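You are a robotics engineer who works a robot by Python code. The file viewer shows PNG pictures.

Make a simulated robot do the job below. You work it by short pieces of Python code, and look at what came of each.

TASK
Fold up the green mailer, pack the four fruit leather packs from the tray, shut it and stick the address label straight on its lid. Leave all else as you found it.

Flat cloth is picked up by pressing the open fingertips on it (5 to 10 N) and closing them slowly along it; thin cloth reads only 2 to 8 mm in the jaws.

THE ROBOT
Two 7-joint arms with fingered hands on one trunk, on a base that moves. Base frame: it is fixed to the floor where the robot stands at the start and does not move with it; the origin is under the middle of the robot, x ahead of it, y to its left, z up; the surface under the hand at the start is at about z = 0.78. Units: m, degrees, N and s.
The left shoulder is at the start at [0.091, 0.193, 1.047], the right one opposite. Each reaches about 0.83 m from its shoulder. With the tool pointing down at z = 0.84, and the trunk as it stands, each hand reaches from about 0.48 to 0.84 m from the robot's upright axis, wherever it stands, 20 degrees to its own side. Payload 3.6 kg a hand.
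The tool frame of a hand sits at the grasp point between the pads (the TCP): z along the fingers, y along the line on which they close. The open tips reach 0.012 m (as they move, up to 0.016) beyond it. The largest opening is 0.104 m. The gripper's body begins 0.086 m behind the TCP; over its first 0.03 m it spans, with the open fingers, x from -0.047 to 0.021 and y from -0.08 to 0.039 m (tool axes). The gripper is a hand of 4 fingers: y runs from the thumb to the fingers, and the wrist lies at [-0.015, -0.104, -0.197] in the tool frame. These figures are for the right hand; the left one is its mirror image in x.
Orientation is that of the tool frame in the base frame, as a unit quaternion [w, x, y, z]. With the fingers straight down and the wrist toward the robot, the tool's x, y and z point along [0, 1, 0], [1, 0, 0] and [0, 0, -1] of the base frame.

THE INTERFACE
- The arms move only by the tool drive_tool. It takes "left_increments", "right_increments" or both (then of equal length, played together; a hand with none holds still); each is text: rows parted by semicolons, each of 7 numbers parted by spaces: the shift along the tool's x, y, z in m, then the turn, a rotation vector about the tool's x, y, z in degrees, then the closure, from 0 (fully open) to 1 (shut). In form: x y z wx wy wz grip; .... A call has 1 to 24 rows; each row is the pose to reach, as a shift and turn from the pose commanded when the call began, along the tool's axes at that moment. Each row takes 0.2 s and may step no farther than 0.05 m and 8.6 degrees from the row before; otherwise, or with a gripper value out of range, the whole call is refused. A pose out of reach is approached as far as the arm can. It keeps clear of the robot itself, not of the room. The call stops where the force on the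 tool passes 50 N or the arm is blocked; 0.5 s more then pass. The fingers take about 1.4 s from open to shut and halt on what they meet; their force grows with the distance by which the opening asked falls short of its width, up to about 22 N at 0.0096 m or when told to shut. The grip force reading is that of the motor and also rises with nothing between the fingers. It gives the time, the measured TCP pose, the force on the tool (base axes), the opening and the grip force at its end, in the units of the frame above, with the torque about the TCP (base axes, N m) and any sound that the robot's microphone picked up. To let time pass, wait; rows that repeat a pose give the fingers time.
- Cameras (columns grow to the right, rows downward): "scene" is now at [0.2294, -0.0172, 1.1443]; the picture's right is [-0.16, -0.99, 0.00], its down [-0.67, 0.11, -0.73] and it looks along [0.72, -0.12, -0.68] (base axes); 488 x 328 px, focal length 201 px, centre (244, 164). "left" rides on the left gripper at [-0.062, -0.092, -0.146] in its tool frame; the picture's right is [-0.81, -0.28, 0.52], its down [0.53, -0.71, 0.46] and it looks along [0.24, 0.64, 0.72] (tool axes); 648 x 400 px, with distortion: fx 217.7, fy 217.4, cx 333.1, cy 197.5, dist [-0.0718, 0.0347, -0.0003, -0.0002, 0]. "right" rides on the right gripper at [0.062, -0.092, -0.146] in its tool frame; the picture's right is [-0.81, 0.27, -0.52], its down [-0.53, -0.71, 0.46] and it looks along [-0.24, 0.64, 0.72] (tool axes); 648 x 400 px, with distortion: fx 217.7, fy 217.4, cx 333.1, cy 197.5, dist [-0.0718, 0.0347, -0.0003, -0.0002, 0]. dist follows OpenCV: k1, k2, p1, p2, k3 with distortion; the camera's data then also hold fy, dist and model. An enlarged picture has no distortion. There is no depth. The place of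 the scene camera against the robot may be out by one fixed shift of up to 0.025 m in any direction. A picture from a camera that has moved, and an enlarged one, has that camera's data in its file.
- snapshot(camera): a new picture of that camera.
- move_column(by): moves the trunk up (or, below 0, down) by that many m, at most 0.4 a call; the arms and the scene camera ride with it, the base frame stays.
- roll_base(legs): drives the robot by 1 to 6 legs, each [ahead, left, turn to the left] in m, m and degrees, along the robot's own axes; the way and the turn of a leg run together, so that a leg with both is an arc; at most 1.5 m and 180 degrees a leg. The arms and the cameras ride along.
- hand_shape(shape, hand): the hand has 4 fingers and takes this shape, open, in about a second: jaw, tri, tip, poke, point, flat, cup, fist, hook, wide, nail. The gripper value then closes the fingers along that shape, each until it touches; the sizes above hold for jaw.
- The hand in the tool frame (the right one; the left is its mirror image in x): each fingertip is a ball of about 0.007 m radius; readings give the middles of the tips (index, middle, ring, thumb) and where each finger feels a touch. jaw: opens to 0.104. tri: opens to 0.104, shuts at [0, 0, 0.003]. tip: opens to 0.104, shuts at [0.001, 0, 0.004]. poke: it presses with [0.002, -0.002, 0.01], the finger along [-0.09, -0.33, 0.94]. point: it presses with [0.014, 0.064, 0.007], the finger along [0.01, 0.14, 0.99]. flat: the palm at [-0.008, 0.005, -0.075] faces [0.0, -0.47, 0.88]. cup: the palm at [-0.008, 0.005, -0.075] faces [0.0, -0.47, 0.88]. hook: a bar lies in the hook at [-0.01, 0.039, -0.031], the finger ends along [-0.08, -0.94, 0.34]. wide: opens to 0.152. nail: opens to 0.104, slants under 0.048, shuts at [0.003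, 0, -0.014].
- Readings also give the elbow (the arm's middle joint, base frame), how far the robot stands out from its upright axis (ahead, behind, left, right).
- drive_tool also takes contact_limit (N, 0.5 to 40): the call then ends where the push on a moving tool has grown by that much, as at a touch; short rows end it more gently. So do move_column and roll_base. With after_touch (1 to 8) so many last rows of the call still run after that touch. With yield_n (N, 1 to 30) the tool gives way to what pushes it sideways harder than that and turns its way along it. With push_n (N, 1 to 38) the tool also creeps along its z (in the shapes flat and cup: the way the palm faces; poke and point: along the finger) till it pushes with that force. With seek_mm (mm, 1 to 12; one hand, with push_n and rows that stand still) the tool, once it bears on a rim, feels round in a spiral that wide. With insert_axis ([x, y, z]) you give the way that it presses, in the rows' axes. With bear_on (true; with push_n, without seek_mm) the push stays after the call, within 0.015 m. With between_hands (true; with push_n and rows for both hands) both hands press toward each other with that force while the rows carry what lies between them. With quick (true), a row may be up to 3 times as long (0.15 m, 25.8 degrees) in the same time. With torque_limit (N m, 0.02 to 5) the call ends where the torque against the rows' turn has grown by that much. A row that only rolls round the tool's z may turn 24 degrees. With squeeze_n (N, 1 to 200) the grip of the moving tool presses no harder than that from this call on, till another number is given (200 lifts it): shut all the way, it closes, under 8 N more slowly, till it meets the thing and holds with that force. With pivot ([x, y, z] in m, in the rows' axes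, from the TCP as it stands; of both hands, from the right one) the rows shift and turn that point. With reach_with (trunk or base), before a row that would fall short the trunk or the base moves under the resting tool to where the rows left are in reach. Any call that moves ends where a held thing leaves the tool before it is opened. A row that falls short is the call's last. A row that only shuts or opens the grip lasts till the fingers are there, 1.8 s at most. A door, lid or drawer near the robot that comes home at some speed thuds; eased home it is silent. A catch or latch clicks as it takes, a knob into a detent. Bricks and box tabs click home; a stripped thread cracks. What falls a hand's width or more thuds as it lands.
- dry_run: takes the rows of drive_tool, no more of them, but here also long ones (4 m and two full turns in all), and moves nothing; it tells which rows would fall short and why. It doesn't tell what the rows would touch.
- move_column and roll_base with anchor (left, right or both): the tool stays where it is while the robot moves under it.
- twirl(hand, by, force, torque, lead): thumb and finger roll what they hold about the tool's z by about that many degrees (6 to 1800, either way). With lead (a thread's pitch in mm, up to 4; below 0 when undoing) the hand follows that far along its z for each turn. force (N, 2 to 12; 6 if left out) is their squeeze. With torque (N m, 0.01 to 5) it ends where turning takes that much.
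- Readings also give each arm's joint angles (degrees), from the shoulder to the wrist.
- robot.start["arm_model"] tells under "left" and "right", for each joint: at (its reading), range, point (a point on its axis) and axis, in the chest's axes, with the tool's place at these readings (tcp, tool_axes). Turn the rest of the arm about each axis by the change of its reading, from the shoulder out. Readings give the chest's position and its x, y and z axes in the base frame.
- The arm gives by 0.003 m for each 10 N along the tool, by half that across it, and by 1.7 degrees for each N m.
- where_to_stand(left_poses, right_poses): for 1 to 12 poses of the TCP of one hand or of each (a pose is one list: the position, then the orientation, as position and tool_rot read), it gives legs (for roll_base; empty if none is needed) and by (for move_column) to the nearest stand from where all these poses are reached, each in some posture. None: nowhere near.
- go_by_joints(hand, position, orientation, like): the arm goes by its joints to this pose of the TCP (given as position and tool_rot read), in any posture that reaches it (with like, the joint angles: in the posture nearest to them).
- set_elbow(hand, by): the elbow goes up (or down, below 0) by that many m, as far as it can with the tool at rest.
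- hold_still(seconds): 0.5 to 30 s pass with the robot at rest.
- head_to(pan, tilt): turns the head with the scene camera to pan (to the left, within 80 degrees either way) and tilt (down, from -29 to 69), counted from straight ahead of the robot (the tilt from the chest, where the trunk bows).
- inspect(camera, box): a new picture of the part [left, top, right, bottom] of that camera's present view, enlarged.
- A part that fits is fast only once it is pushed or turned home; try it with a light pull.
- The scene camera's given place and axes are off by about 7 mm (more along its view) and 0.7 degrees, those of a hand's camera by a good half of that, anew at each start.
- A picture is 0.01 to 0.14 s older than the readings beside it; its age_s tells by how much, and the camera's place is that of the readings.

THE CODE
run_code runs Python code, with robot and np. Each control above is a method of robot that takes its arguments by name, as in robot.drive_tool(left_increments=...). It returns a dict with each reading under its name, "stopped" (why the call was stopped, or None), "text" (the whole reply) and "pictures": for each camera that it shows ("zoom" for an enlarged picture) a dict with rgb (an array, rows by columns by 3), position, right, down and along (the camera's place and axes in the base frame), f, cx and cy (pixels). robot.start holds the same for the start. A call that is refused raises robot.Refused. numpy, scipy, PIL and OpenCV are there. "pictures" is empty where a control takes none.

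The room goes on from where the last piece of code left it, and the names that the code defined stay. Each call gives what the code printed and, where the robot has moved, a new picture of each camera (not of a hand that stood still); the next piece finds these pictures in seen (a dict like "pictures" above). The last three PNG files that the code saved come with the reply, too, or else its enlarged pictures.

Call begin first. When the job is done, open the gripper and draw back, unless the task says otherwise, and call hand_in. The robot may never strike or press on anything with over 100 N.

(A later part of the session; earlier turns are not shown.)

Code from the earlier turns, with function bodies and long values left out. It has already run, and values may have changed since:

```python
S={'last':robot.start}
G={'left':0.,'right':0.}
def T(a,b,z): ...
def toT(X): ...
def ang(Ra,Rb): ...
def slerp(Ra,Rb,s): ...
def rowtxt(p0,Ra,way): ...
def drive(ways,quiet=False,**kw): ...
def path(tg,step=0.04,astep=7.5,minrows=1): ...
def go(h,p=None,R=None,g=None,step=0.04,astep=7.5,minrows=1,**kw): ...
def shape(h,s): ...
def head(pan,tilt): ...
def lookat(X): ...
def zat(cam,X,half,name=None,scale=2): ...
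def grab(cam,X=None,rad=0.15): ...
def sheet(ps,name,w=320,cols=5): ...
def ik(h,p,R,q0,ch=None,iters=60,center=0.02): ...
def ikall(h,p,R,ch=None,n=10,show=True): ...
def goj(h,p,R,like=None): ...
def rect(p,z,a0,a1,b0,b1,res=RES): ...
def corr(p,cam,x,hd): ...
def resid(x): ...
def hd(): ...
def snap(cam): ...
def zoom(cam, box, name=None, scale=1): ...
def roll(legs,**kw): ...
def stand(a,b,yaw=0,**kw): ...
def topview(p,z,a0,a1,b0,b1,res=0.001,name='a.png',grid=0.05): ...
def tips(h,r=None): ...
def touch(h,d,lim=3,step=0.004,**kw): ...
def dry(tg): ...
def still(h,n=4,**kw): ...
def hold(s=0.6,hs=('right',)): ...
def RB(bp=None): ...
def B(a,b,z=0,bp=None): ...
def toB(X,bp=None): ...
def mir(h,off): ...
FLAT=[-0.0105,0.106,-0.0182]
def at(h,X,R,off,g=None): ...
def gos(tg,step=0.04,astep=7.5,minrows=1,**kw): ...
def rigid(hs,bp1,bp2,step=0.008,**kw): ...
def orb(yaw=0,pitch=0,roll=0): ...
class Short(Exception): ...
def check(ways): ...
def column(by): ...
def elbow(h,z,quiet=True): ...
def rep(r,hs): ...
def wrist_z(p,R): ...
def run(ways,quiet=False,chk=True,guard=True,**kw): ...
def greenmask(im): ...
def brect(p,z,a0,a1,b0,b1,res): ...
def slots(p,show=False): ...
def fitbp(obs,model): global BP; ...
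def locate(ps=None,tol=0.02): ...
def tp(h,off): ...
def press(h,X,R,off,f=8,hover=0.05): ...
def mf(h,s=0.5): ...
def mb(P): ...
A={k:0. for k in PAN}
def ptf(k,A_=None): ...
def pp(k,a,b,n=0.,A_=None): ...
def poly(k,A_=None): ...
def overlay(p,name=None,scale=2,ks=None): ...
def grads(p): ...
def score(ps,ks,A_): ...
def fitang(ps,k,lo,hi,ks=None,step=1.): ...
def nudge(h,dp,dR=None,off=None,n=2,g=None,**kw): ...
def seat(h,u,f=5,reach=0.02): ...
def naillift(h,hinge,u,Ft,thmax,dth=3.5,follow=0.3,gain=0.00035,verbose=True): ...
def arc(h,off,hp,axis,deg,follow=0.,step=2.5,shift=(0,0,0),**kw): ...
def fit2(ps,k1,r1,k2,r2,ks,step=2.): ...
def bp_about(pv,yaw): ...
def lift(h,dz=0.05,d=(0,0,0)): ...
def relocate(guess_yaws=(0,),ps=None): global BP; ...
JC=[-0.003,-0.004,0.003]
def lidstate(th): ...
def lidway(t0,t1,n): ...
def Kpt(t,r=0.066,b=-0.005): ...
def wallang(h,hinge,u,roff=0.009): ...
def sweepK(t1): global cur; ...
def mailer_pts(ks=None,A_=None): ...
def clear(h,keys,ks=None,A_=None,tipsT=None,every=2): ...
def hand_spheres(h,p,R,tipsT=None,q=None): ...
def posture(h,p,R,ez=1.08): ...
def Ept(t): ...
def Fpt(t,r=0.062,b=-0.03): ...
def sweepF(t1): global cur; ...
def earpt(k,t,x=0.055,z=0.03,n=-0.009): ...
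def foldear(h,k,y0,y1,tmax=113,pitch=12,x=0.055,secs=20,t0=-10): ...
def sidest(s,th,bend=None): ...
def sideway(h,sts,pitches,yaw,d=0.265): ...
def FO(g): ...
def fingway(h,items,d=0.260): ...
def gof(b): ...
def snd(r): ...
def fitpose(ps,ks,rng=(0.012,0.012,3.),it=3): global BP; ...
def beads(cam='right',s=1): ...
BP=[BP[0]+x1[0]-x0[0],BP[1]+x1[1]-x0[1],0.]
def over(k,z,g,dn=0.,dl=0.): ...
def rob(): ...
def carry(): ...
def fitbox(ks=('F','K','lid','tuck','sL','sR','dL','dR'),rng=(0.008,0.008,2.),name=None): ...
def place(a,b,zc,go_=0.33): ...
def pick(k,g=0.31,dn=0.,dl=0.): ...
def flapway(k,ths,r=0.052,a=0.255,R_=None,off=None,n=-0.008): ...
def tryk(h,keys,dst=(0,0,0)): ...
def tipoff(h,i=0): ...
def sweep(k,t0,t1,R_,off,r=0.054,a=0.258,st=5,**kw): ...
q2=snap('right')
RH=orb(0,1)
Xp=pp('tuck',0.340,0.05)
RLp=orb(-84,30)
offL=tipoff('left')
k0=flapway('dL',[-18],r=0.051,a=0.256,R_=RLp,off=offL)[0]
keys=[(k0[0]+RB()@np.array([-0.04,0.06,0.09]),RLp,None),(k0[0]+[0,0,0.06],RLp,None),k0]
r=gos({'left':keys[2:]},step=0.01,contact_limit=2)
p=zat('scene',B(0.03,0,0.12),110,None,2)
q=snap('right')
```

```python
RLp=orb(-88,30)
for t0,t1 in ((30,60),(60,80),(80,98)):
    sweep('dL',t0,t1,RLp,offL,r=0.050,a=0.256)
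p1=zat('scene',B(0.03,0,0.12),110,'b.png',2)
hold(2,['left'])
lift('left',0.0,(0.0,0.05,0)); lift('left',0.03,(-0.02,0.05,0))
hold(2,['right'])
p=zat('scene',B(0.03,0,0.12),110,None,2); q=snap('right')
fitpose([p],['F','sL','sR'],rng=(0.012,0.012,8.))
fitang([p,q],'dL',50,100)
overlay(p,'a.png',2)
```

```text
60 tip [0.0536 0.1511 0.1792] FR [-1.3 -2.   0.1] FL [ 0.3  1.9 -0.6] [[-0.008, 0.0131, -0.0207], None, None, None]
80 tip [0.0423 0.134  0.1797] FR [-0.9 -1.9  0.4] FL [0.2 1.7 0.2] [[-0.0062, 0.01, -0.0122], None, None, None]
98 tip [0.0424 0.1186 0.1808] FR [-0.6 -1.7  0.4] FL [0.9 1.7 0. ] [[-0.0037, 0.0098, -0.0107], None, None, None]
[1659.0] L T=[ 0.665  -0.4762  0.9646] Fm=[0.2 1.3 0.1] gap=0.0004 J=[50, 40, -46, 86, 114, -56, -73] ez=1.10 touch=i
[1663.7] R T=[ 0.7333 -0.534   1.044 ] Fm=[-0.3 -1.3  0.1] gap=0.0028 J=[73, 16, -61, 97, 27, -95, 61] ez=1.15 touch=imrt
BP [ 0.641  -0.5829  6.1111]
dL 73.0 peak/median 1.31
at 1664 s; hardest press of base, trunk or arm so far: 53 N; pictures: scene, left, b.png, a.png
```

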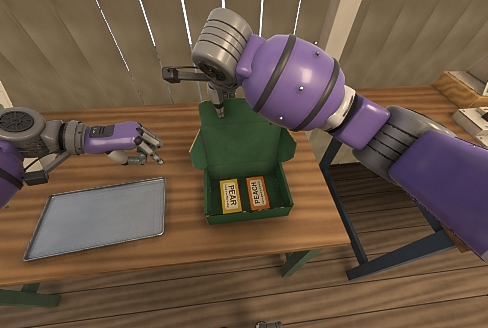

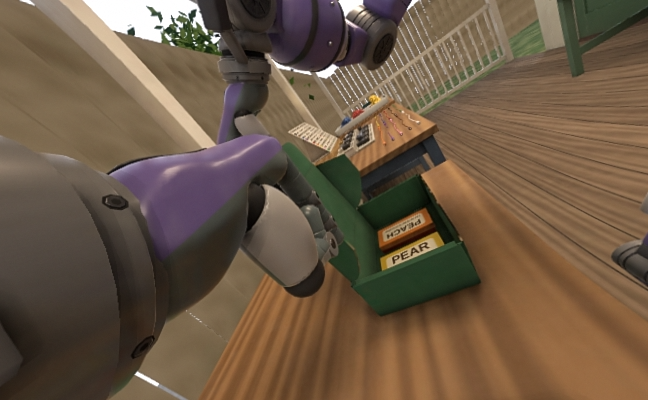

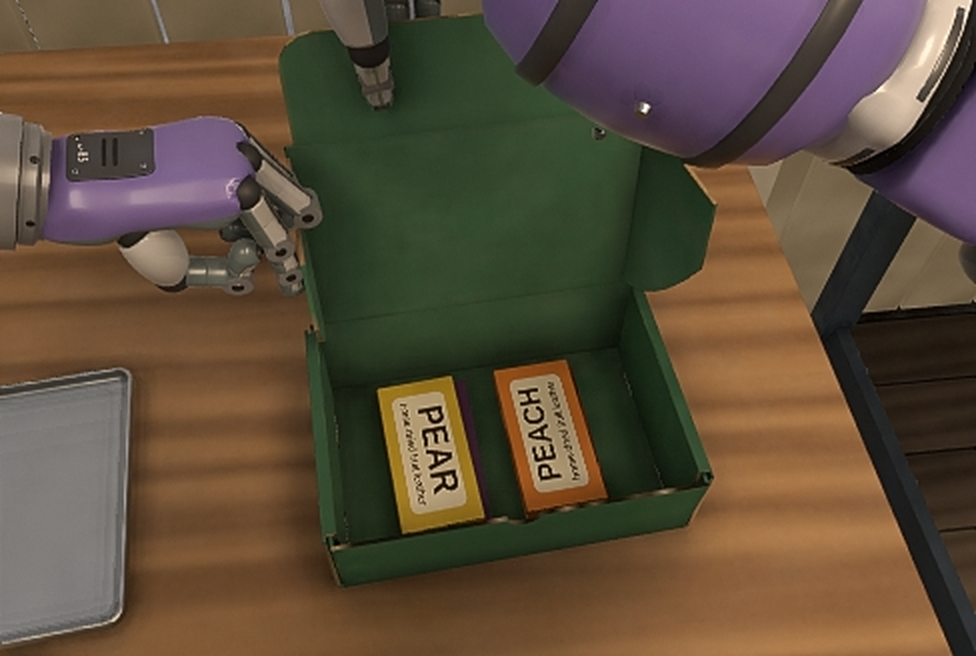

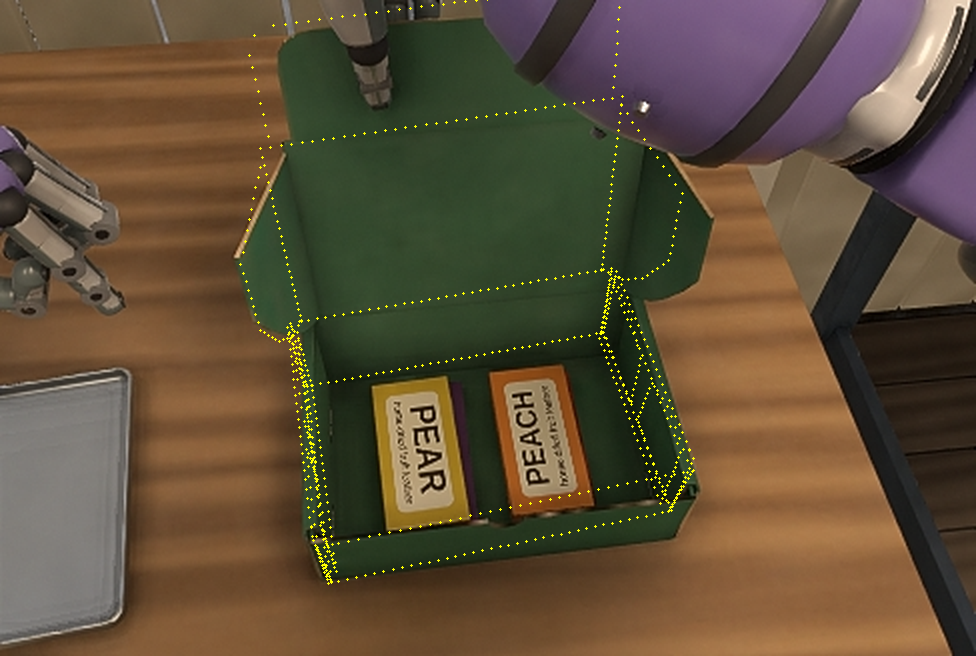

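```python
from scipy.optimize import minimize
def fitall(ps,ks,angs=(),starts=None,pose_=True,sc=(0.004,0.004,1.5),asc=3.,verbose=True):
    global BP
    bp0=np.array(BP,float); a0=np.array([A[k] for k in angs],float); best=None
    def f(x):
        global BP
        if pose_: BP=list(bp0+x[:3]*sc)
        A_={**A,**{k:a0[i]+x[3+i]*asc for i,k in enumerate(angs)}}
        return -score(ps,ks,A_)
    for s in (starts or [(0,0,0)]):
        x0=np.r_[np.array(s)/sc,np.zeros(len(angs))]
        r=minimize(f,x0,method='Nelder-Mead',options=dict(initial_simplex=np.vstack([x0,x0+np.eye(len(x0))]),xatol=0.05,fatol=1e-4,maxfev=120*len(x0)//2))
        if best is None or r.fun<best.fun: best=r
    x=best.x; BP=[float(v) for v in (bp0+x[:3]*sc if pose_ else bp0)]
    for i,k in enumerate(angs): A[k]=round(float(a0[i]+x[3+i]*asc),1)
    if verbose: print('BP',np.round(BP,4),{k:A[k] for k in angs},round(-best.fun,3))
r=go('right',g=0.6,minrows=6); lift('right',0.07)
gos({'right':[at('right',B(0.05,-0.12,0.37),orb(20,10),JC),at('right',B(0.0,-0.22,0.33),orb(60,15),JC)]})
stand(0.165,-0.56)
lookat(B(0.05,0,0.14))
BP=[0.632,-0.588,0.]; A.update(K=88,lid=-3,dL=68,dR=70,tuck=-3)
p=zat('scene',B(0.03,0,0.14),110,None,2); q=snap('left'); q2=snap('right')
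import time; t=time.time()
fitall([p],['F','K','lid','tuck','sL','sR'],starts=[(0,0,0),(0,0.006,2),(0,-0.006,-2),(0.005,0,2)])
fitall([p,q,q2],['F','K','lid','tuck','dL','dR','sL','sR'],angs=('K','lid','tuck','dL','dR'))
print(time.time()-t)
overlay(p,'a.png',2); overlay(q,'b.png',2)
```

```text
[1666.4] R T=[ 0.7335 -0.5337  1.044 ] Fm=[ 0.  -0.1  0.2] gap=0.0413 J=[73, 16, -61, 97, 27, -95, 61] ez=1.15
[1671.2] R T=[ 0.6637 -0.7958  1.1134] F=[-0.2 -0.5  0.7] gap=0.0413 J=[53, 63, -24, 97, 108, -73, -46] ez=1.19
base T [ 0.1684 -0.5573] 0.5 None
BP [ 0.6313 -0.586   0.8341] {} 31.811
BP [ 0.6333 -0.586   0.5786] {'K': 88.2, 'lid': -3.1, 'tuck': 1.5, 'dL': 64.8, 'dR': 68.6} 114.81
13.923050880432129
at 1674 s; hardest press of base, trunk or arm so far: 53 N; pictures: scene, right, left, a.png, b.png
```

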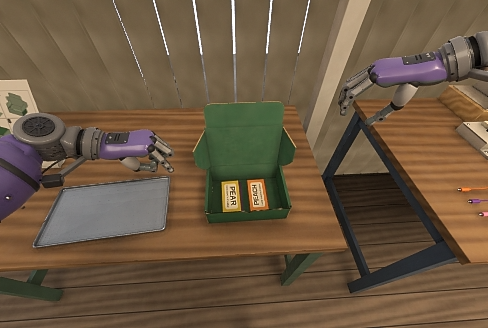

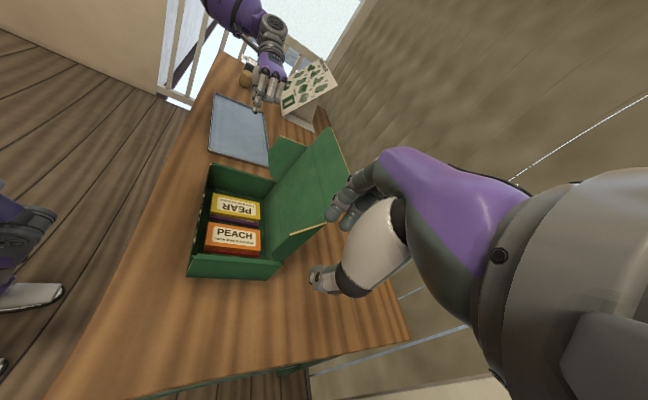

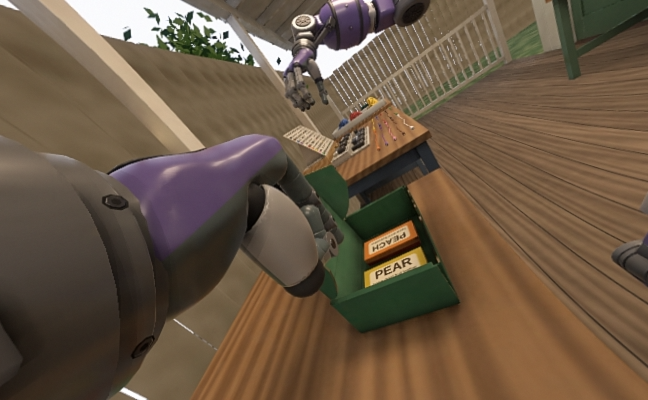

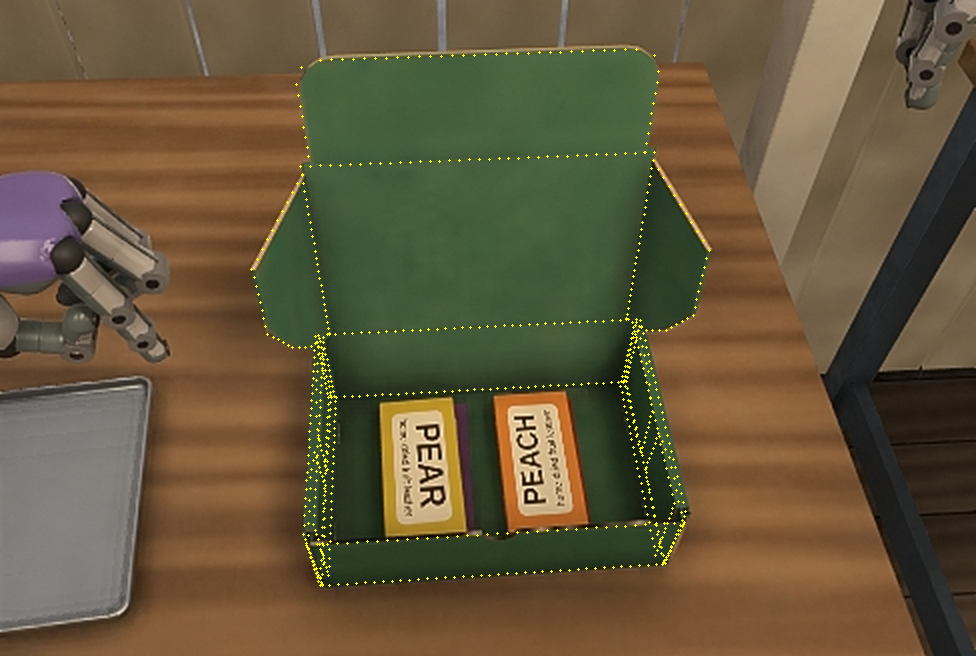

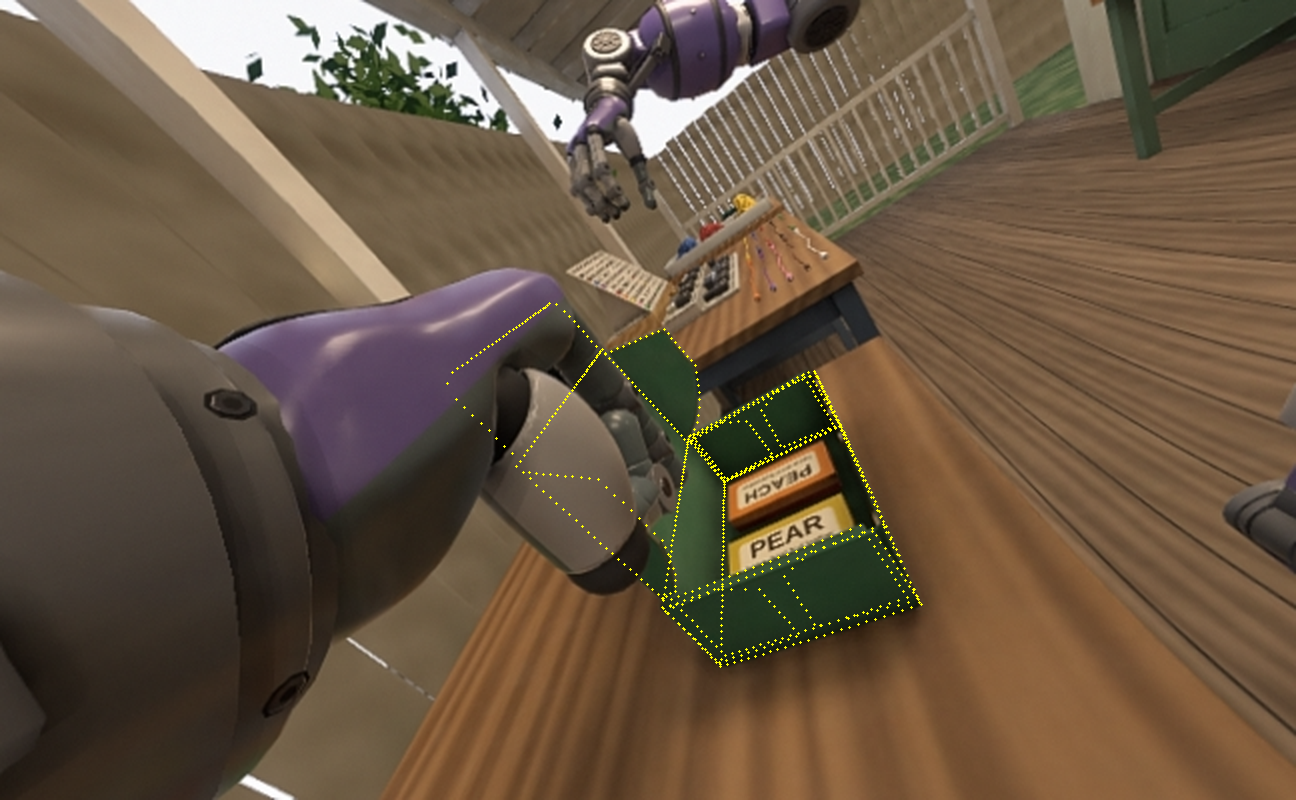

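```python
def tuckkey(th,lid,pitch,r=0.057,b=0.0,g=None):
    X=pp('tuck',0.308+r,b,0,{**A,'tuck':th,'lid':lid}); return at('right',B(*X),orb(0,pitch),[-0.003,0.0,0.003],g)
plan=[(1.5,A['lid'],0),(8,2,8),(20,3,19),(35,2,32),(50,1,45),(65,0,57),(80,0,68),(92,0,76)]
keys=[tuckkey(*k) for k in plan]
k0=(keys[0][0]+[0,0,0.05],keys[0][1],0.65)
for o in tryk('right',[k0]+keys): print(o)
print([round(wrist_z(k[0],k[1]),3) for k in keys])
print(check(path({'right':[at('right',B(0.06,-0.1,0.36),orb(15,8),JC),k0]+keys})) if len(path({'right':[k0]+keys})['right'])<=24 else 'long')
```

```text
([88, 21, -64, 91, 43, -92, 58], np.float64(0.0), 23, np.float64(1.22))
([87, 23, -72, 91, 42, -85, 63], np.float64(0.0), 30, np.float64(1.22))
([88, 27, -78, 104, 35, -85, 73], np.float64(0.0), 30, np.float64(1.22))
([84, 30, -82, 114, 19, -86, 81], np.float64(0.0), 29, np.float64(1.2))
([75, 31, -83, 120, -3, -88, 84], np.float64(0.0), 24, np.float64(1.16))
([61, 31, -80, 120, -29, -84, 83], np.float64(0.0), 24, np.float64(1.1))
([48, 29, -76, 114, -52, -77, 87], np.float64(0.0), 30, np.float64(1.06))
([39, 27, -72, 106, -73, -71, 97], np.float64(0.0), 38, np.float64(1.03))
([35, 24, -70, 97, -88, -70, 107], np.float64(0.0), 45, np.float64(1.02))
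[np.float64(1.266), np.float64(1.25), np.float64(1.218), np.float64(1.171), np.float64(1.109), np.float64(1.045), np.float64(0.982), np.float64(0.936)]
long
at 1674 s; hardest press of base, trunk or arm so far: 53 N; pictures: none, as the robot has not moved
```

```python
gos({'left':[at('left',B(-0.03,0.24,0.24),orb(-70,25),JC)]},quiet=True)
gos({'right':[at('right',B(0.06,-0.1,0.37),orb(15,8),JC,0.65),k0]})
r=gos({'right':[(keys[0][0],keys[0][1],0.65)]},step=0.01,contact_limit=2)
print(np.round([toB(t) for t in tips('right')],4)); assert not r['stopped']
r=go('right',g=1.0,minrows=10,squeeze_n=22); print(np.round([toB(t) for t in tips('right')],4))
print(mf('right',1.5))
pics=[]
for k in keys[1:3]:
    r=gos({'right':[k]},step=0.004,astep=2.5,quiet=True); snd(r); print(np.round(toB(tp('right',[-0.003,0,0.003])),4),mf('right'),S['last'].get('right_touch') is not None)
    pics.append(zat('left',B(0.06,0,0.18),130,None,2))
sheet(pics,'a.png',w=700,cols=2)
```

```text
[1677.8] R T=[ 0.7269 -0.5822  1.1199] F=[0.1 0.9 0.7] gap=0.0376 J=[82, 17, -55, 92, 36, -97, 53] ez=1.19
[1680.2] R T=[ 0.7343 -0.5837  1.0687] F=[0.5 0.9 0.4] gap=0.0376 J=[77, 18, -57, 91, 32, -91, 53] ez=1.17
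[[ 0.1273  0.0082  0.285 ]
 [ 0.1256 -0.0093  0.2849]
 [ 0.1275 -0.0261  0.289 ]
 [ 0.0746  0.0009  0.2859]]
[1684.3] R T=[ 0.7341 -0.5836  1.0684] Fm=[-0.  -0.1 -0. ] gap=0.0038 J=[77, 18, -57, 91, 32, -91, 53] ez=1.17 touch=imrt
[[ 0.1068  0.0064  0.2854]
 [ 0.1057 -0.0097  0.2842]
 [ 0.1055 -0.0278  0.2879]
 [ 0.0915  0.0012  0.2866]]
[-0.173  -0.4978 -0.06  ]
[0.072  0.0034 0.2861] [ 0.0541 -1.7194  1.89  ] True
[0.0598 0.0028 0.2851] [-0.1274  1.1541  4.22  ] True
at 1690 s; hardest press of base, trunk or arm so far: 53 N; pictures: scene, right, left, a.png
```

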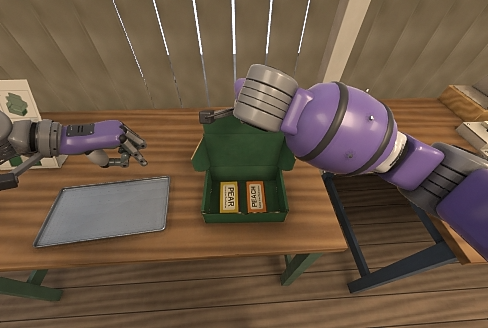

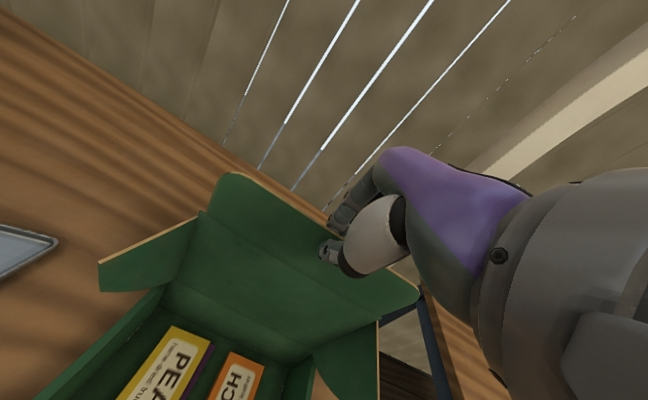

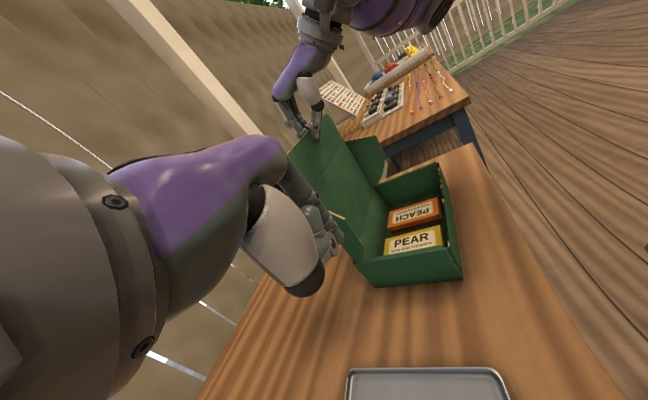

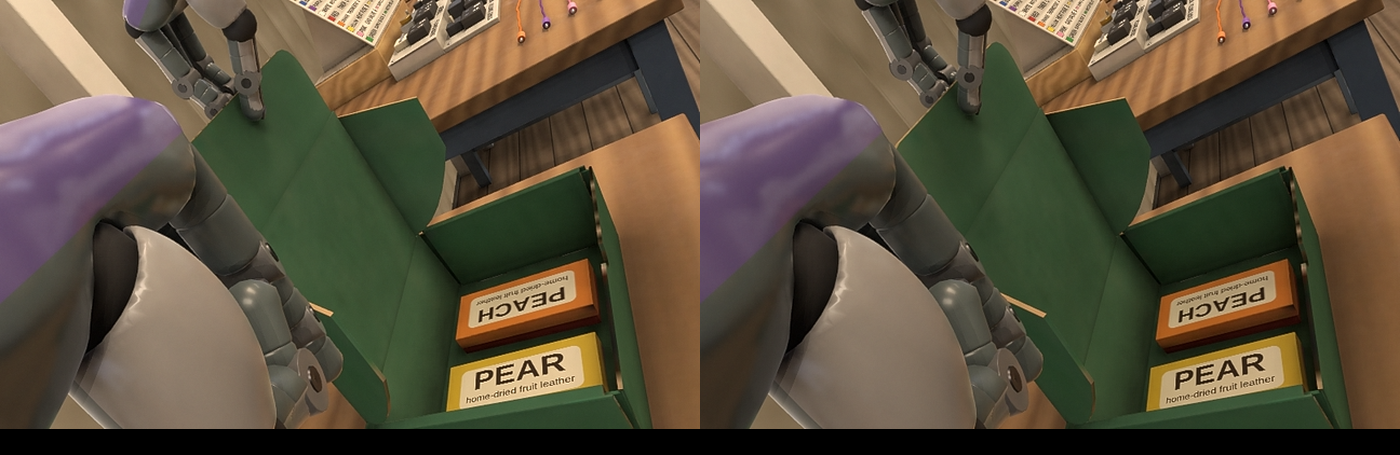

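```python
for k in [tuckkey(33,0,30)]:
    r=gos({'right':[k]},step=0.003,astep=2.5,quiet=True); snd(r); print(np.round(toB(tp('right',[-0.003,0,0.003])),4),mf('right'),S['last'].get('right_touch') is not None)
q=zat('left',B(0.06,0,0.18),130,None,2); q2=snap('right')
A.update(tuck=25,lid=3)
fit2([q,q2],'lid',(-5,20),'tuck',(0,45),['lid','tuck','dR'],2.)
overlay(q,'a.png',2)
```

```text
[0.0554 0.0007 0.2838] [-0.8808  2.3764 11.05  ] True
lid 9.0 tuck 4.0
at 1692 s; hardest press of base, trunk or arm so far: 53 N; pictures: scene, right, a.png
```

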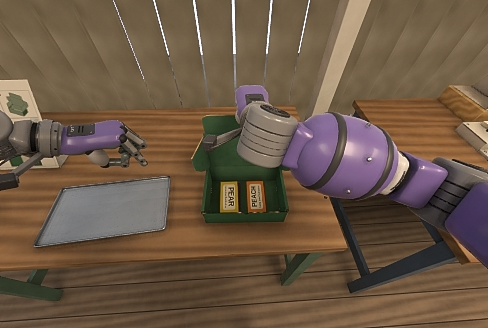

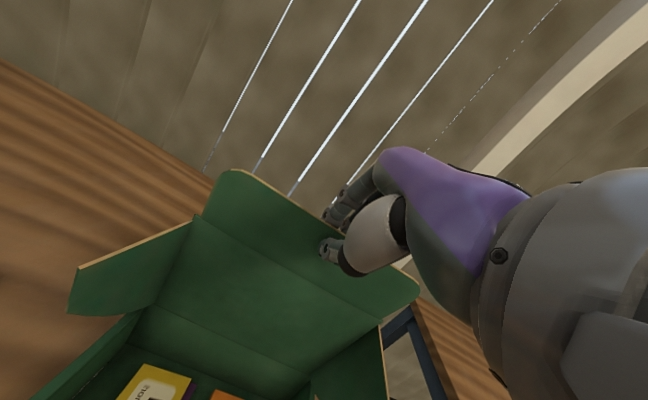

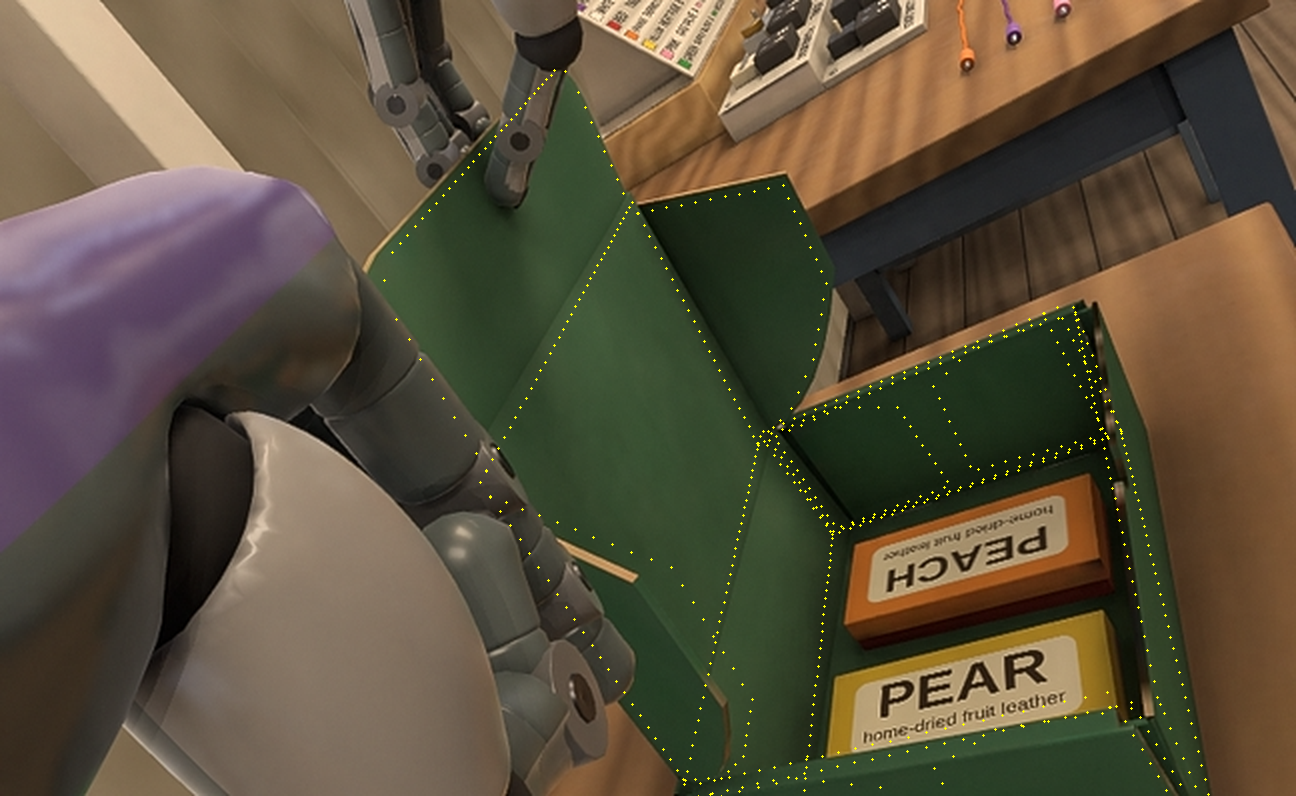

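```python
PO=[-0.003,0,0.003]
for X,pt in (((0.050,0,0.277),22),((0.049,0,0.273),24),((0.047,0,0.269),28)):
    r=gos({'right':[at('right',B(*X),orb(0,pt),PO)]},step=0.002,astep=2.5,quiet=True); snd(r); f=mf('right'); print(np.round(toB(tp('right',PO)),4),f,S['last']['right_finger_gap'])
    if f[2]>19: break
q=zat('left',B(0.06,0,0.18),130,None,2); q2=snap('right')
fit2([q,q2],'lid',(-9,20),'tuck',(0,55),['lid','tuck','dR'],2.)
overlay(q,'a.png',2)
```

```text
[ 0.0515 -0.0012  0.2792] [-1.4388  3.9269 16.36  ] 0.0039
[ 0.0469 -0.0012  0.2772] [-3.3383 -1.1968 22.37  ] 0.0027
lid 13.0 tuck 0.0
at 1696 s; hardest press of base, trunk or arm so far: 53 N; pictures: scene, right, a.png
```

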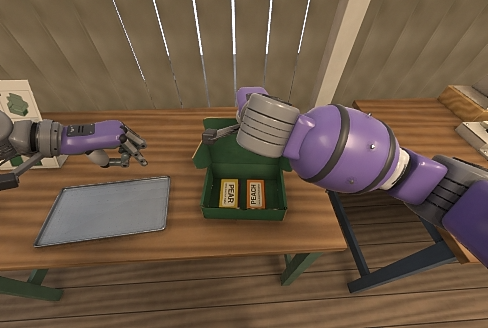

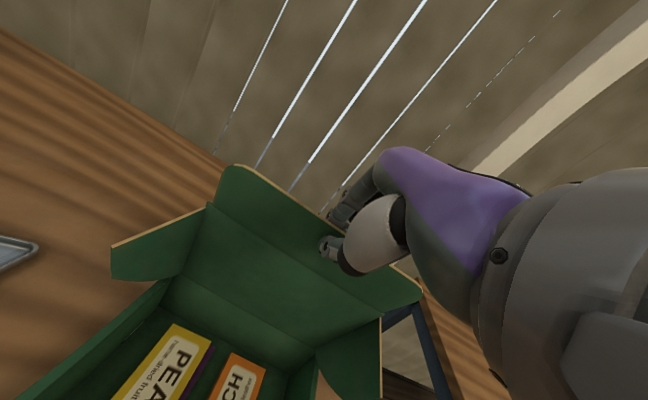

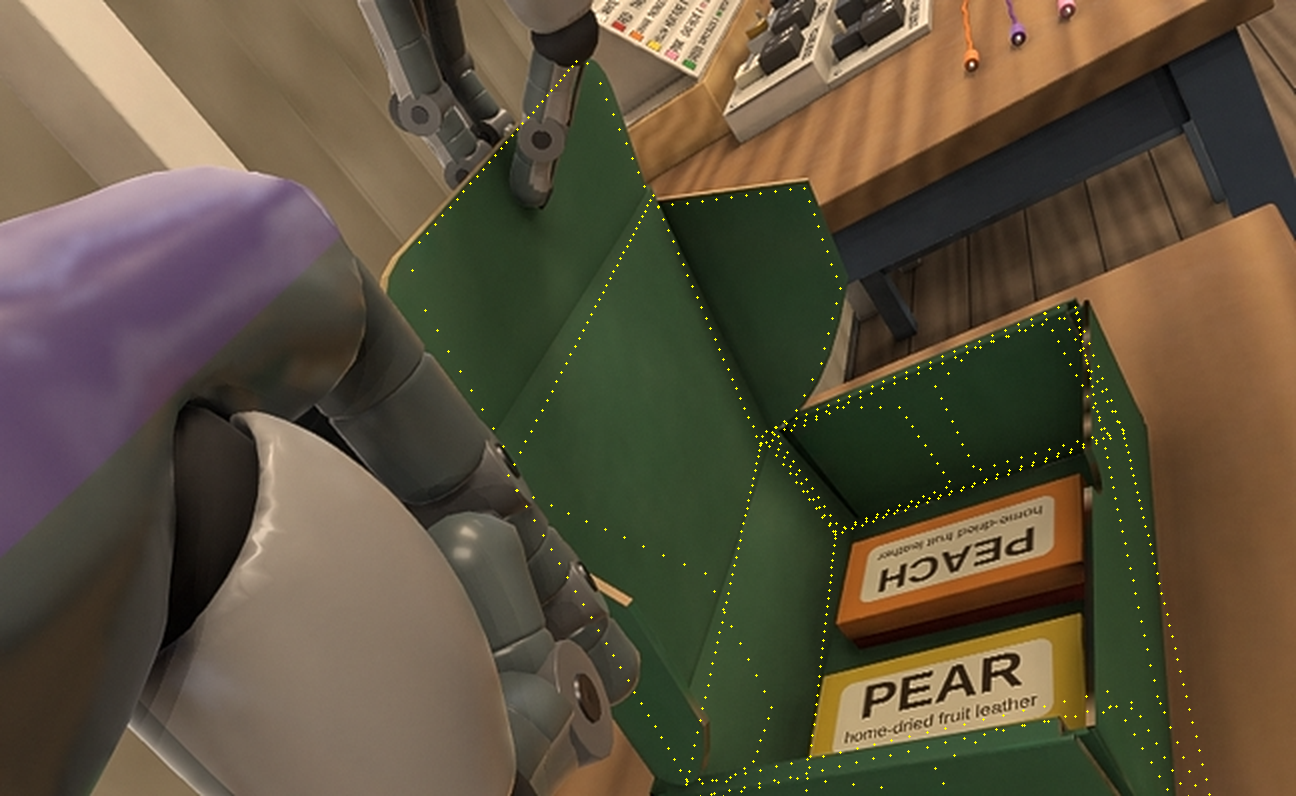

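```python
r=gos({'right':[at('right',B(0.052,0,0.283),orb(0,18),PO),at('right',B(0.07,0,0.287),orb(0,10),PO),at('right',B(0.088,0,0.2875),orb(0,3),PO)]},step=0.004,astep=2.5); snd(r); print(mf('right'))
r=go('right',g=0.6,minrows=6); lift('right',0.06)
gos({'right':[at('right',B(0.05,-0.12,0.37),orb(20,10),JC),at('right',B(0.0,-0.22,0.33),orb(60,15),JC)]})
A.update(K=88,lid=-1,tuck=2)
p=zat('scene',B(0.03,0,0.14),110,None,2); q=snap('left'); q2=snap('right')
fitall([p],['F','sL','sR'],starts=[(0,0,0),(0,0.006,2),(0,-0.006,-2)])
fit2([p,q,q2],'lid',(-9,12),'tuck',(-10,20),['lid','tuck'],2.)
fitall([p,q,q2],['F','K','lid','tuck','dL','dR','sL','sR'],angs=('K','lid','tuck','dL','dR'))
overlay(p,'a.png',2)
```

```text
[1698.7] R T=[ 0.724  -0.5878  1.0663] F=[ 0.3 -7.6 15.9] gap=0.0027 J=[76, 20, -58, 96, 30, -91, 56] ez=1.16 touch=imrt
[ 0.3238 -7.1392 15.51  ]
[1703.0] R T=[ 0.7256 -0.5887  1.0673] Fm=[-0.  -0.2 -0.1] gap=0.0416 J=[76, 20, -58, 96, 30, -91, 56] ez=1.17
[1708.4] R T=[ 0.636  -0.8003  1.115 ] F=[-0.1 -0.4  0.7] gap=0.0418 J=[52, 64, -26, 101, 104, -67, -39] ez=1.19
BP [ 0.6359 -0.5818 -3.8291] {} 13.742
lid -3.0 tuck 6.0
BP [ 0.6356 -0.5795 -5.0649] {'K': 88.3, 'lid': -3.3, 'tuck': 6.8, 'dL': 65.1, 'dR': 70.5} 119.897
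at 1708 s; hardest press of base, trunk or arm so far: 53 N; pictures: scene, right, a.png
```

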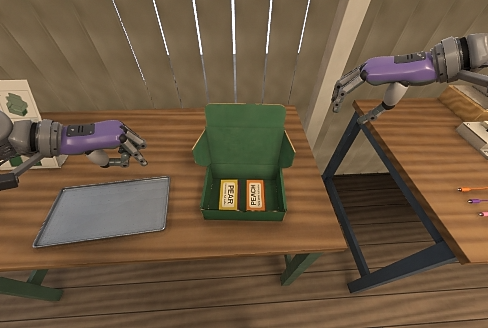

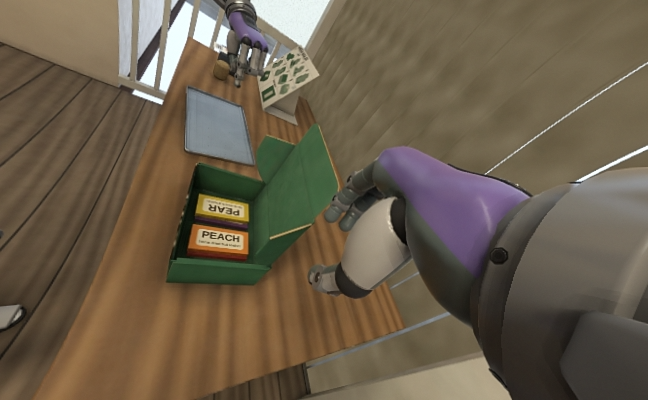

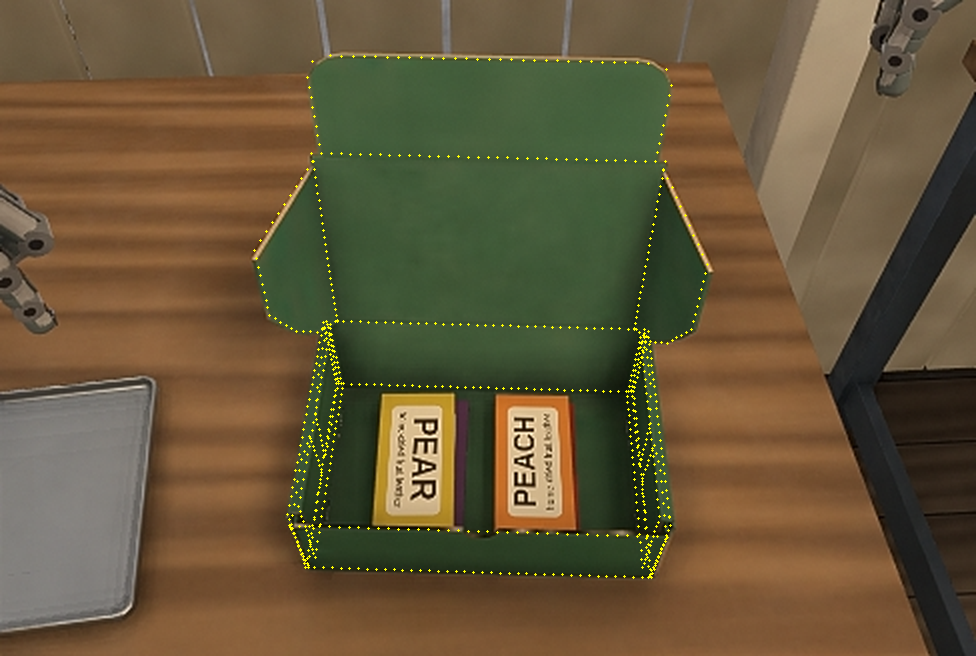

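```python
column(-0.06)
gos({'left':[at('left',B(-0.1,0.24,0.22),orb(-40,30),JC)]},quiet=True)
stand(0.13,-0.55)
shape('left','flat'); shape('right','poke')
print(FLAT, tipoff('left',1))
FL=tipoff('left',1)
RF=orb(-12,38)
Xb=pp('lid',0.157+0.122,0.0,0.008); print(Xb)
keysL=[at('left',B(-0.06,0.12,0.215),orb(-25,38),FL),at('left',B(-0.02,0.02,0.205),RF,FL),at('left',B(*(Xb-[0.012,0,0])),RF,FL)]
for o in tryk('left',keysL): print(o)
clear('left',keysL,ks=['dL','dR','tuck','F','sL'])
offR=tipoff('right'); RR=orb(80,28)
def tk(th,r=0.056,lid=None): return at('right',B(*pp('tuck',0.308+r,0.0,-0.009,{**A,'tuck':th,'lid':A['lid'] if lid is None else lid})),RR,offR)
for o in tryk('right',[tk(t) for t in (-15,30,60,95)]): print(o)
```

```text
trunk [-0.45, 0.087] [ 0.2044 -0.5575  1.2267] None
base T [ 0.1286 -0.5521] 0.0 None
left flat [[-0.01, 0.0905, -0.0189], [0.0108, 0.1039, -0.017], [0.0324, 0.0898, -0.0162], [-0.0427, 0.0552, -0.0463]] 0.0004
right poke [[0.0015, 0.007, 0.0048], [-0.0094, -0.0032, -0.0453], [-0.0248, -0.0073, -0.05], [0.01, -0.0001, -0.0399]] 0.0003
[-0.0105, 0.106, -0.0182] [-0.0111  0.1062 -0.0201]
[0.0845 0.     0.2009]
([-4, 28, -3, 137, 38, -30, -14], np.float64(0.0), 7, np.float64(0.96))
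([0, -4, -24, 130, -11, -35, -2], np.float64(0.0), 14, np.float64(0.92))
([21, -2, -27, 114, -16, -38, 13], np.float64(0.0), 21, np.float64(0.91))
left clearance (0.028, 'tip', 'tuck', '10/11') joint margin 5
([84, 22, -32, 64, 95, -73, -55], np.float64(0.0), 42, np.float64(1.1))
([78, 28, -32, 80, 95, -70, -46], np.float64(0.0), 45, np.float64(1.08))
([73, 31, -32, 88, 94, -67, -43], np.float64(0.0), 48, np.float64(1.06))
([68, 32, -33, 91, 94, -65, -44], np.float64(0.0), 50, np.float64(1.04))
at 1715 s; hardest press of base, trunk or arm so far: 53 N; pictures: scene, right, left
```

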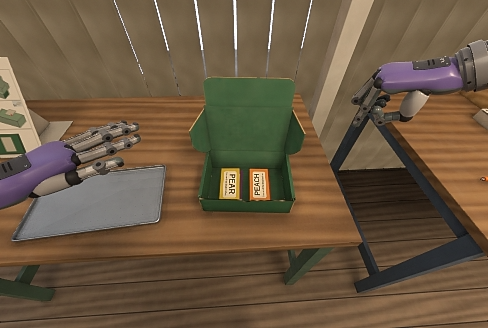

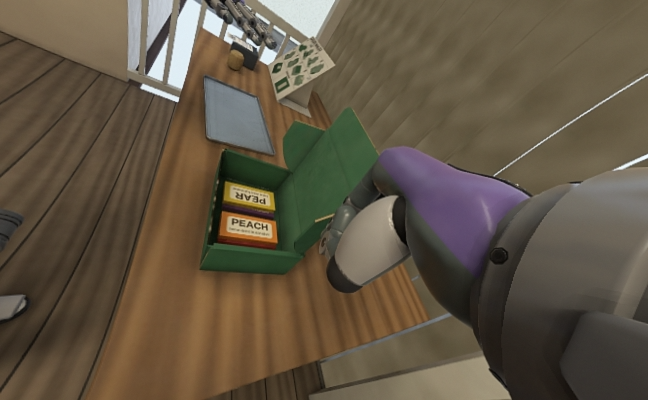

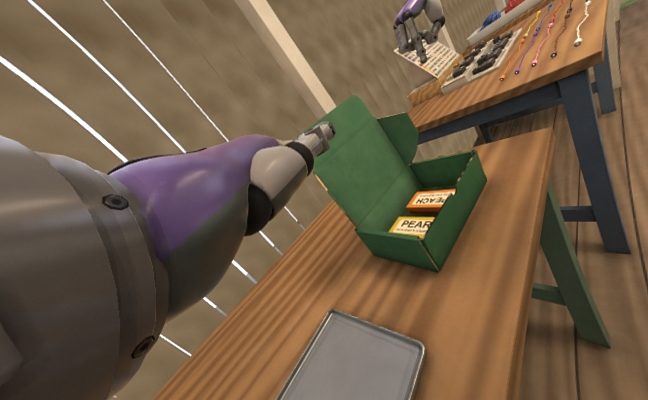

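```python
print(np.round([toB(t) for t in tips('left')],3), toT(S['last']['left_elbow']))
keysL=[at('left',B(-0.03,0.14,0.21),orb(-28,35),FL),at('left',B(-0.01,0.02,0.205),RF,FL),at('left',B(*(Xb-[0.012,0,0])),RF,FL)]
clear('left',keysL,ks=['dL','dR','tuck','F','sL'])
for k in keysL:
    gos({'left':[k]},guard=False); print(toT(S['last']['left_elbow']))
r=touch('left',RB()@np.array([0.012,0,0]),lim=1.0,step=0.002,guard=False)
print(np.round([toB(t) for t in tips('left')],4))
q=zat('right',B(0.05,0,0.2),110,'a.png',2)
```

```text
[[-0.093  0.187  0.287]
 [-0.07   0.197  0.292]
 [-0.063  0.219  0.29 ]
 [-0.147  0.193  0.29 ]] [ 0.1254 -0.0898  1.0621]
left clearance (0.028, 'tip', 'tuck', '10/11') joint margin 9
[1716.0] L T=[ 0.5474 -0.4055  0.914 ] F=[ 0.4 -0.4  0.7] gap=0.0004 J=[3, 35, -2, 132, 48, -33, -15] ez=0.97
[ 0.1227 -0.1827  0.9694]
[1718.2] L T=[ 0.5559 -0.5486  0.903 ] F=[0.5 0.2 0.4] gap=0.0004 J=[11, 11, -34, 129, -25, -42, 26] ez=0.92
[ 0.1419 -0.3109  0.915 ]
Traceback (most recent call last):
  File "code153", line 5, in <module>
    gos({'left':[k]},guard=False); print(toT(S['last']['left_elbow']))
    ~~~^^^^^^^^^^^^^^^^^^^^^^^^^^
  File "code24", line 15, in gos
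    def gos(tg,step=0.04,astep=7.5,minrows=1,**kw): return run(path(tg,step,astep,minrows),**kw)
                                                           ~~~^^^^^^^^^^^^^^^^^^^^^^^^^^^^^^^^^^
  File "code32", line 32, in run
    if S['last'][h+'_elbow'][2]<0.93: raise Short(h+' elbow low')
                                      ^^^^^^^^^^^^^^^^^^^^^^^^^^^
Short: left elbow low
at 1718 s; hardest press of base, trunk or arm so far: 53 N; pictures: scene, left
```

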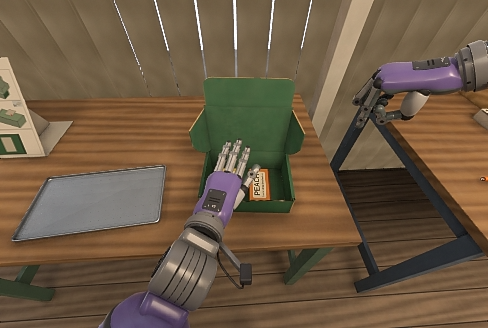

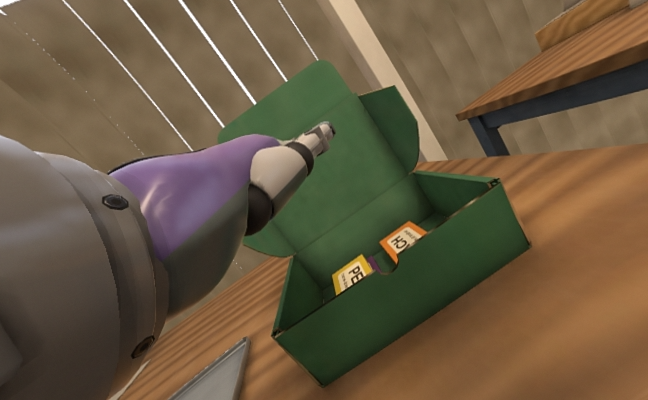

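```python
elbow('left',1.0); print(toT(S['last']['left_elbow']))
gos({'left':[keysL[2]]},step=0.02,guard=False); print(toT(S['last']['left_elbow']))
r=touch('left',RB()@np.array([0.012,0,0]),lim=1.0,step=0.002,guard=False)
print(np.round([toB(t) for t in tips('left')],4))
k=tk(-14)
keysR=[(k[0]+RB()@np.array([-0.02,-0.1,0.07]),RR,None),(k[0]+[0,0,0.05],RR,None),k]
clear('right',keysR,ks=['tuck','lid','dR'])
gos({'right':keysR[:2]}); r=gos({'right':keysR[2:]},step=0.01,contact_limit=1.5)
print(np.round([toB(t) for t in tips('right')],4))
q=zat('scene',B(0.06,0,0.22),80,'a.png',2)
```

```text
[ 0.3179 -0.1862  0.9949]
[1721.5] L T=[ 0.637  -0.5746  0.8984] F=[-0.7 -0.3 -0.3] gap=0.0004 J=[61, 30, -77, 114, -29, -62, 79] ez=1.00
[ 0.3629 -0.2223  0.9968]
[1722.9] L T=[ 0.6498 -0.5772  0.9011] F=[ 0.1 -0.5 -0.6] gap=0.0004 J=[62, 30, -77, 112, -27, -60, 79] ez=1.00 touch=m
[[ 0.0706 -0.02    0.1962]
 [ 0.0857 -0.0007  0.2026]
 [ 0.0819  0.0221  0.1994]
 [ 0.0202 -0.0404  0.1923]]
right clearance (0.007, 'thbase', 'tuck', '9/10') joint margin 32
[1726.2] R T=[ 0.7551 -0.6001  1.1113] F=[-0.1  0.2  0. ] gap=0.0003 J=[88, 22, -29, 66, 93, -77, -49] ez=1.12
[1728.6] R T=[ 0.7571 -0.5973  1.062 ] F=[ 0.5 -0.6  1.6] gap=0.0003 J=[83, 21, -29, 64, 92, -75, -54] ez=1.10 touch=t
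[[ 0.121  -0.0054  0.2785]
 [ 0.1265 -0.0338  0.3215]
 [ 0.1418 -0.0417  0.3284]
 [ 0.1134 -0.0269  0.3179]]
at 1729 s; hardest press of base, trunk or arm so far: 53 N; pictures: scene, right, left, a.png
```

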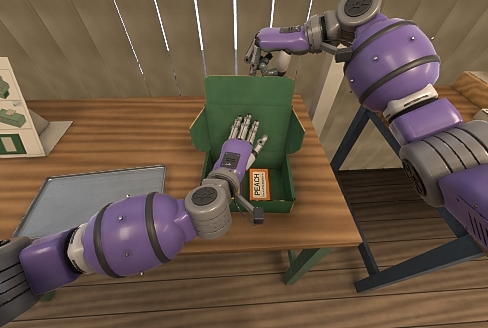

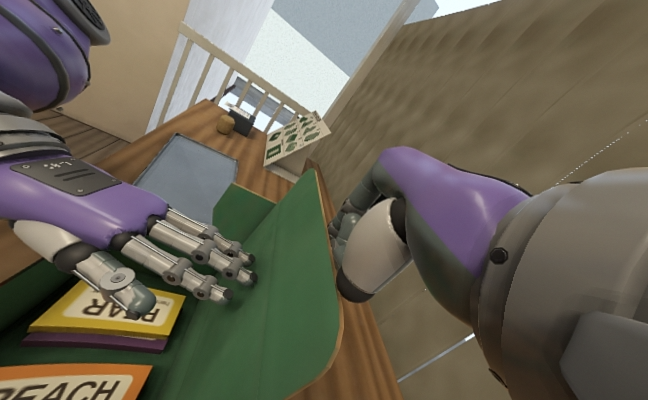

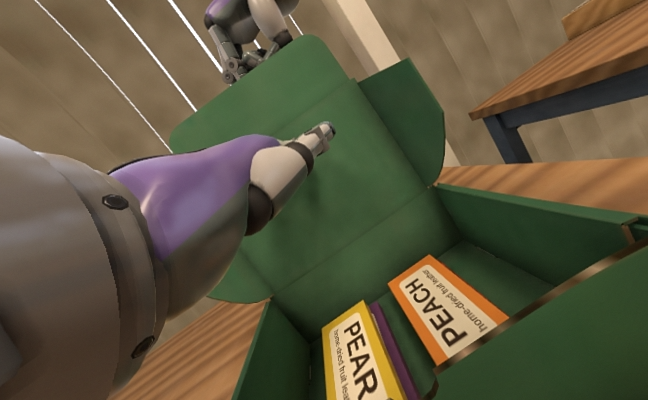

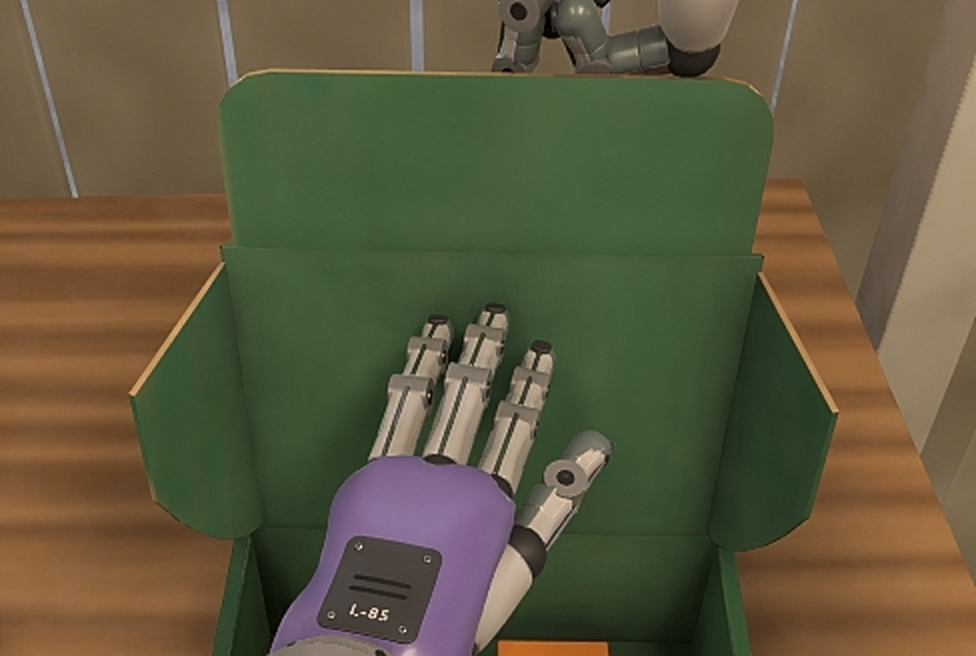

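```python
RR=orb(90,12); offR=tipoff('right')
k=tk(-14,r=0.058)
gos({'right':[(k[0]+[0,0,0.003],RR,None)]},step=0.01,astep=3)
def tsweep(t0,t1,r=0.058,st=4):
    n=int(np.ceil(abs(t1-t0)/st)); way=[(*tk(t,r)[:2],G['right']) for t in np.linspace(t0,t1,n+1)[1:]]
    r_=drive({'right':way},quiet=True); snd(r_)
    r_=robot.hold_still(seconds=0.5); S['last']=r_
    print(t1,'tip',np.round(toB(tips('right')[0]),4),'FR',np.round(np.array(r_['right_mean force'])@RB(),1),'FL',np.round(np.array(r_['left_mean force'])@RB(),1),r_.get('right_touch'))
pics=[]
for t0,t1 in ((-14,15),(15,30),(30,45)):
    tsweep(t0,t1); pics.append(snap('left'))
sheet(pics,'a.png',w=520,cols=3)
```

```text
[1730.4] R T=[ 0.7602 -0.5913  1.0664] F=[0.4 0.9 0.5] gap=0.0003 J=[98, 14, -38, 46, 88, -87, -61] ez=1.16
15 tip [0.0938 0.0033 0.2896] FR [ 1.3 -0.7  0. ] FL [-2.5 -0.2  0. ] [[0.0079, 0.0021, 0.0012], None, None, None]
30 tip [ 0.0786 -0.0005  0.2852] FR [2.8 0.8 0.4] FL [-3.6 -0.6 -0.8] [[0.0068, -0.0004, 0.0039], None, None, None]
45 tip [ 0.0636 -0.0021  0.2828] FR [3.4 1.  1.2] FL [-4.4 -0.6 -0.9] [[0.0055, 0.0002, 0.007], None, None, None]
at 1737 s; hardest press of base, trunk or arm so far: 53 N; pictures: scene, right, a.png
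```

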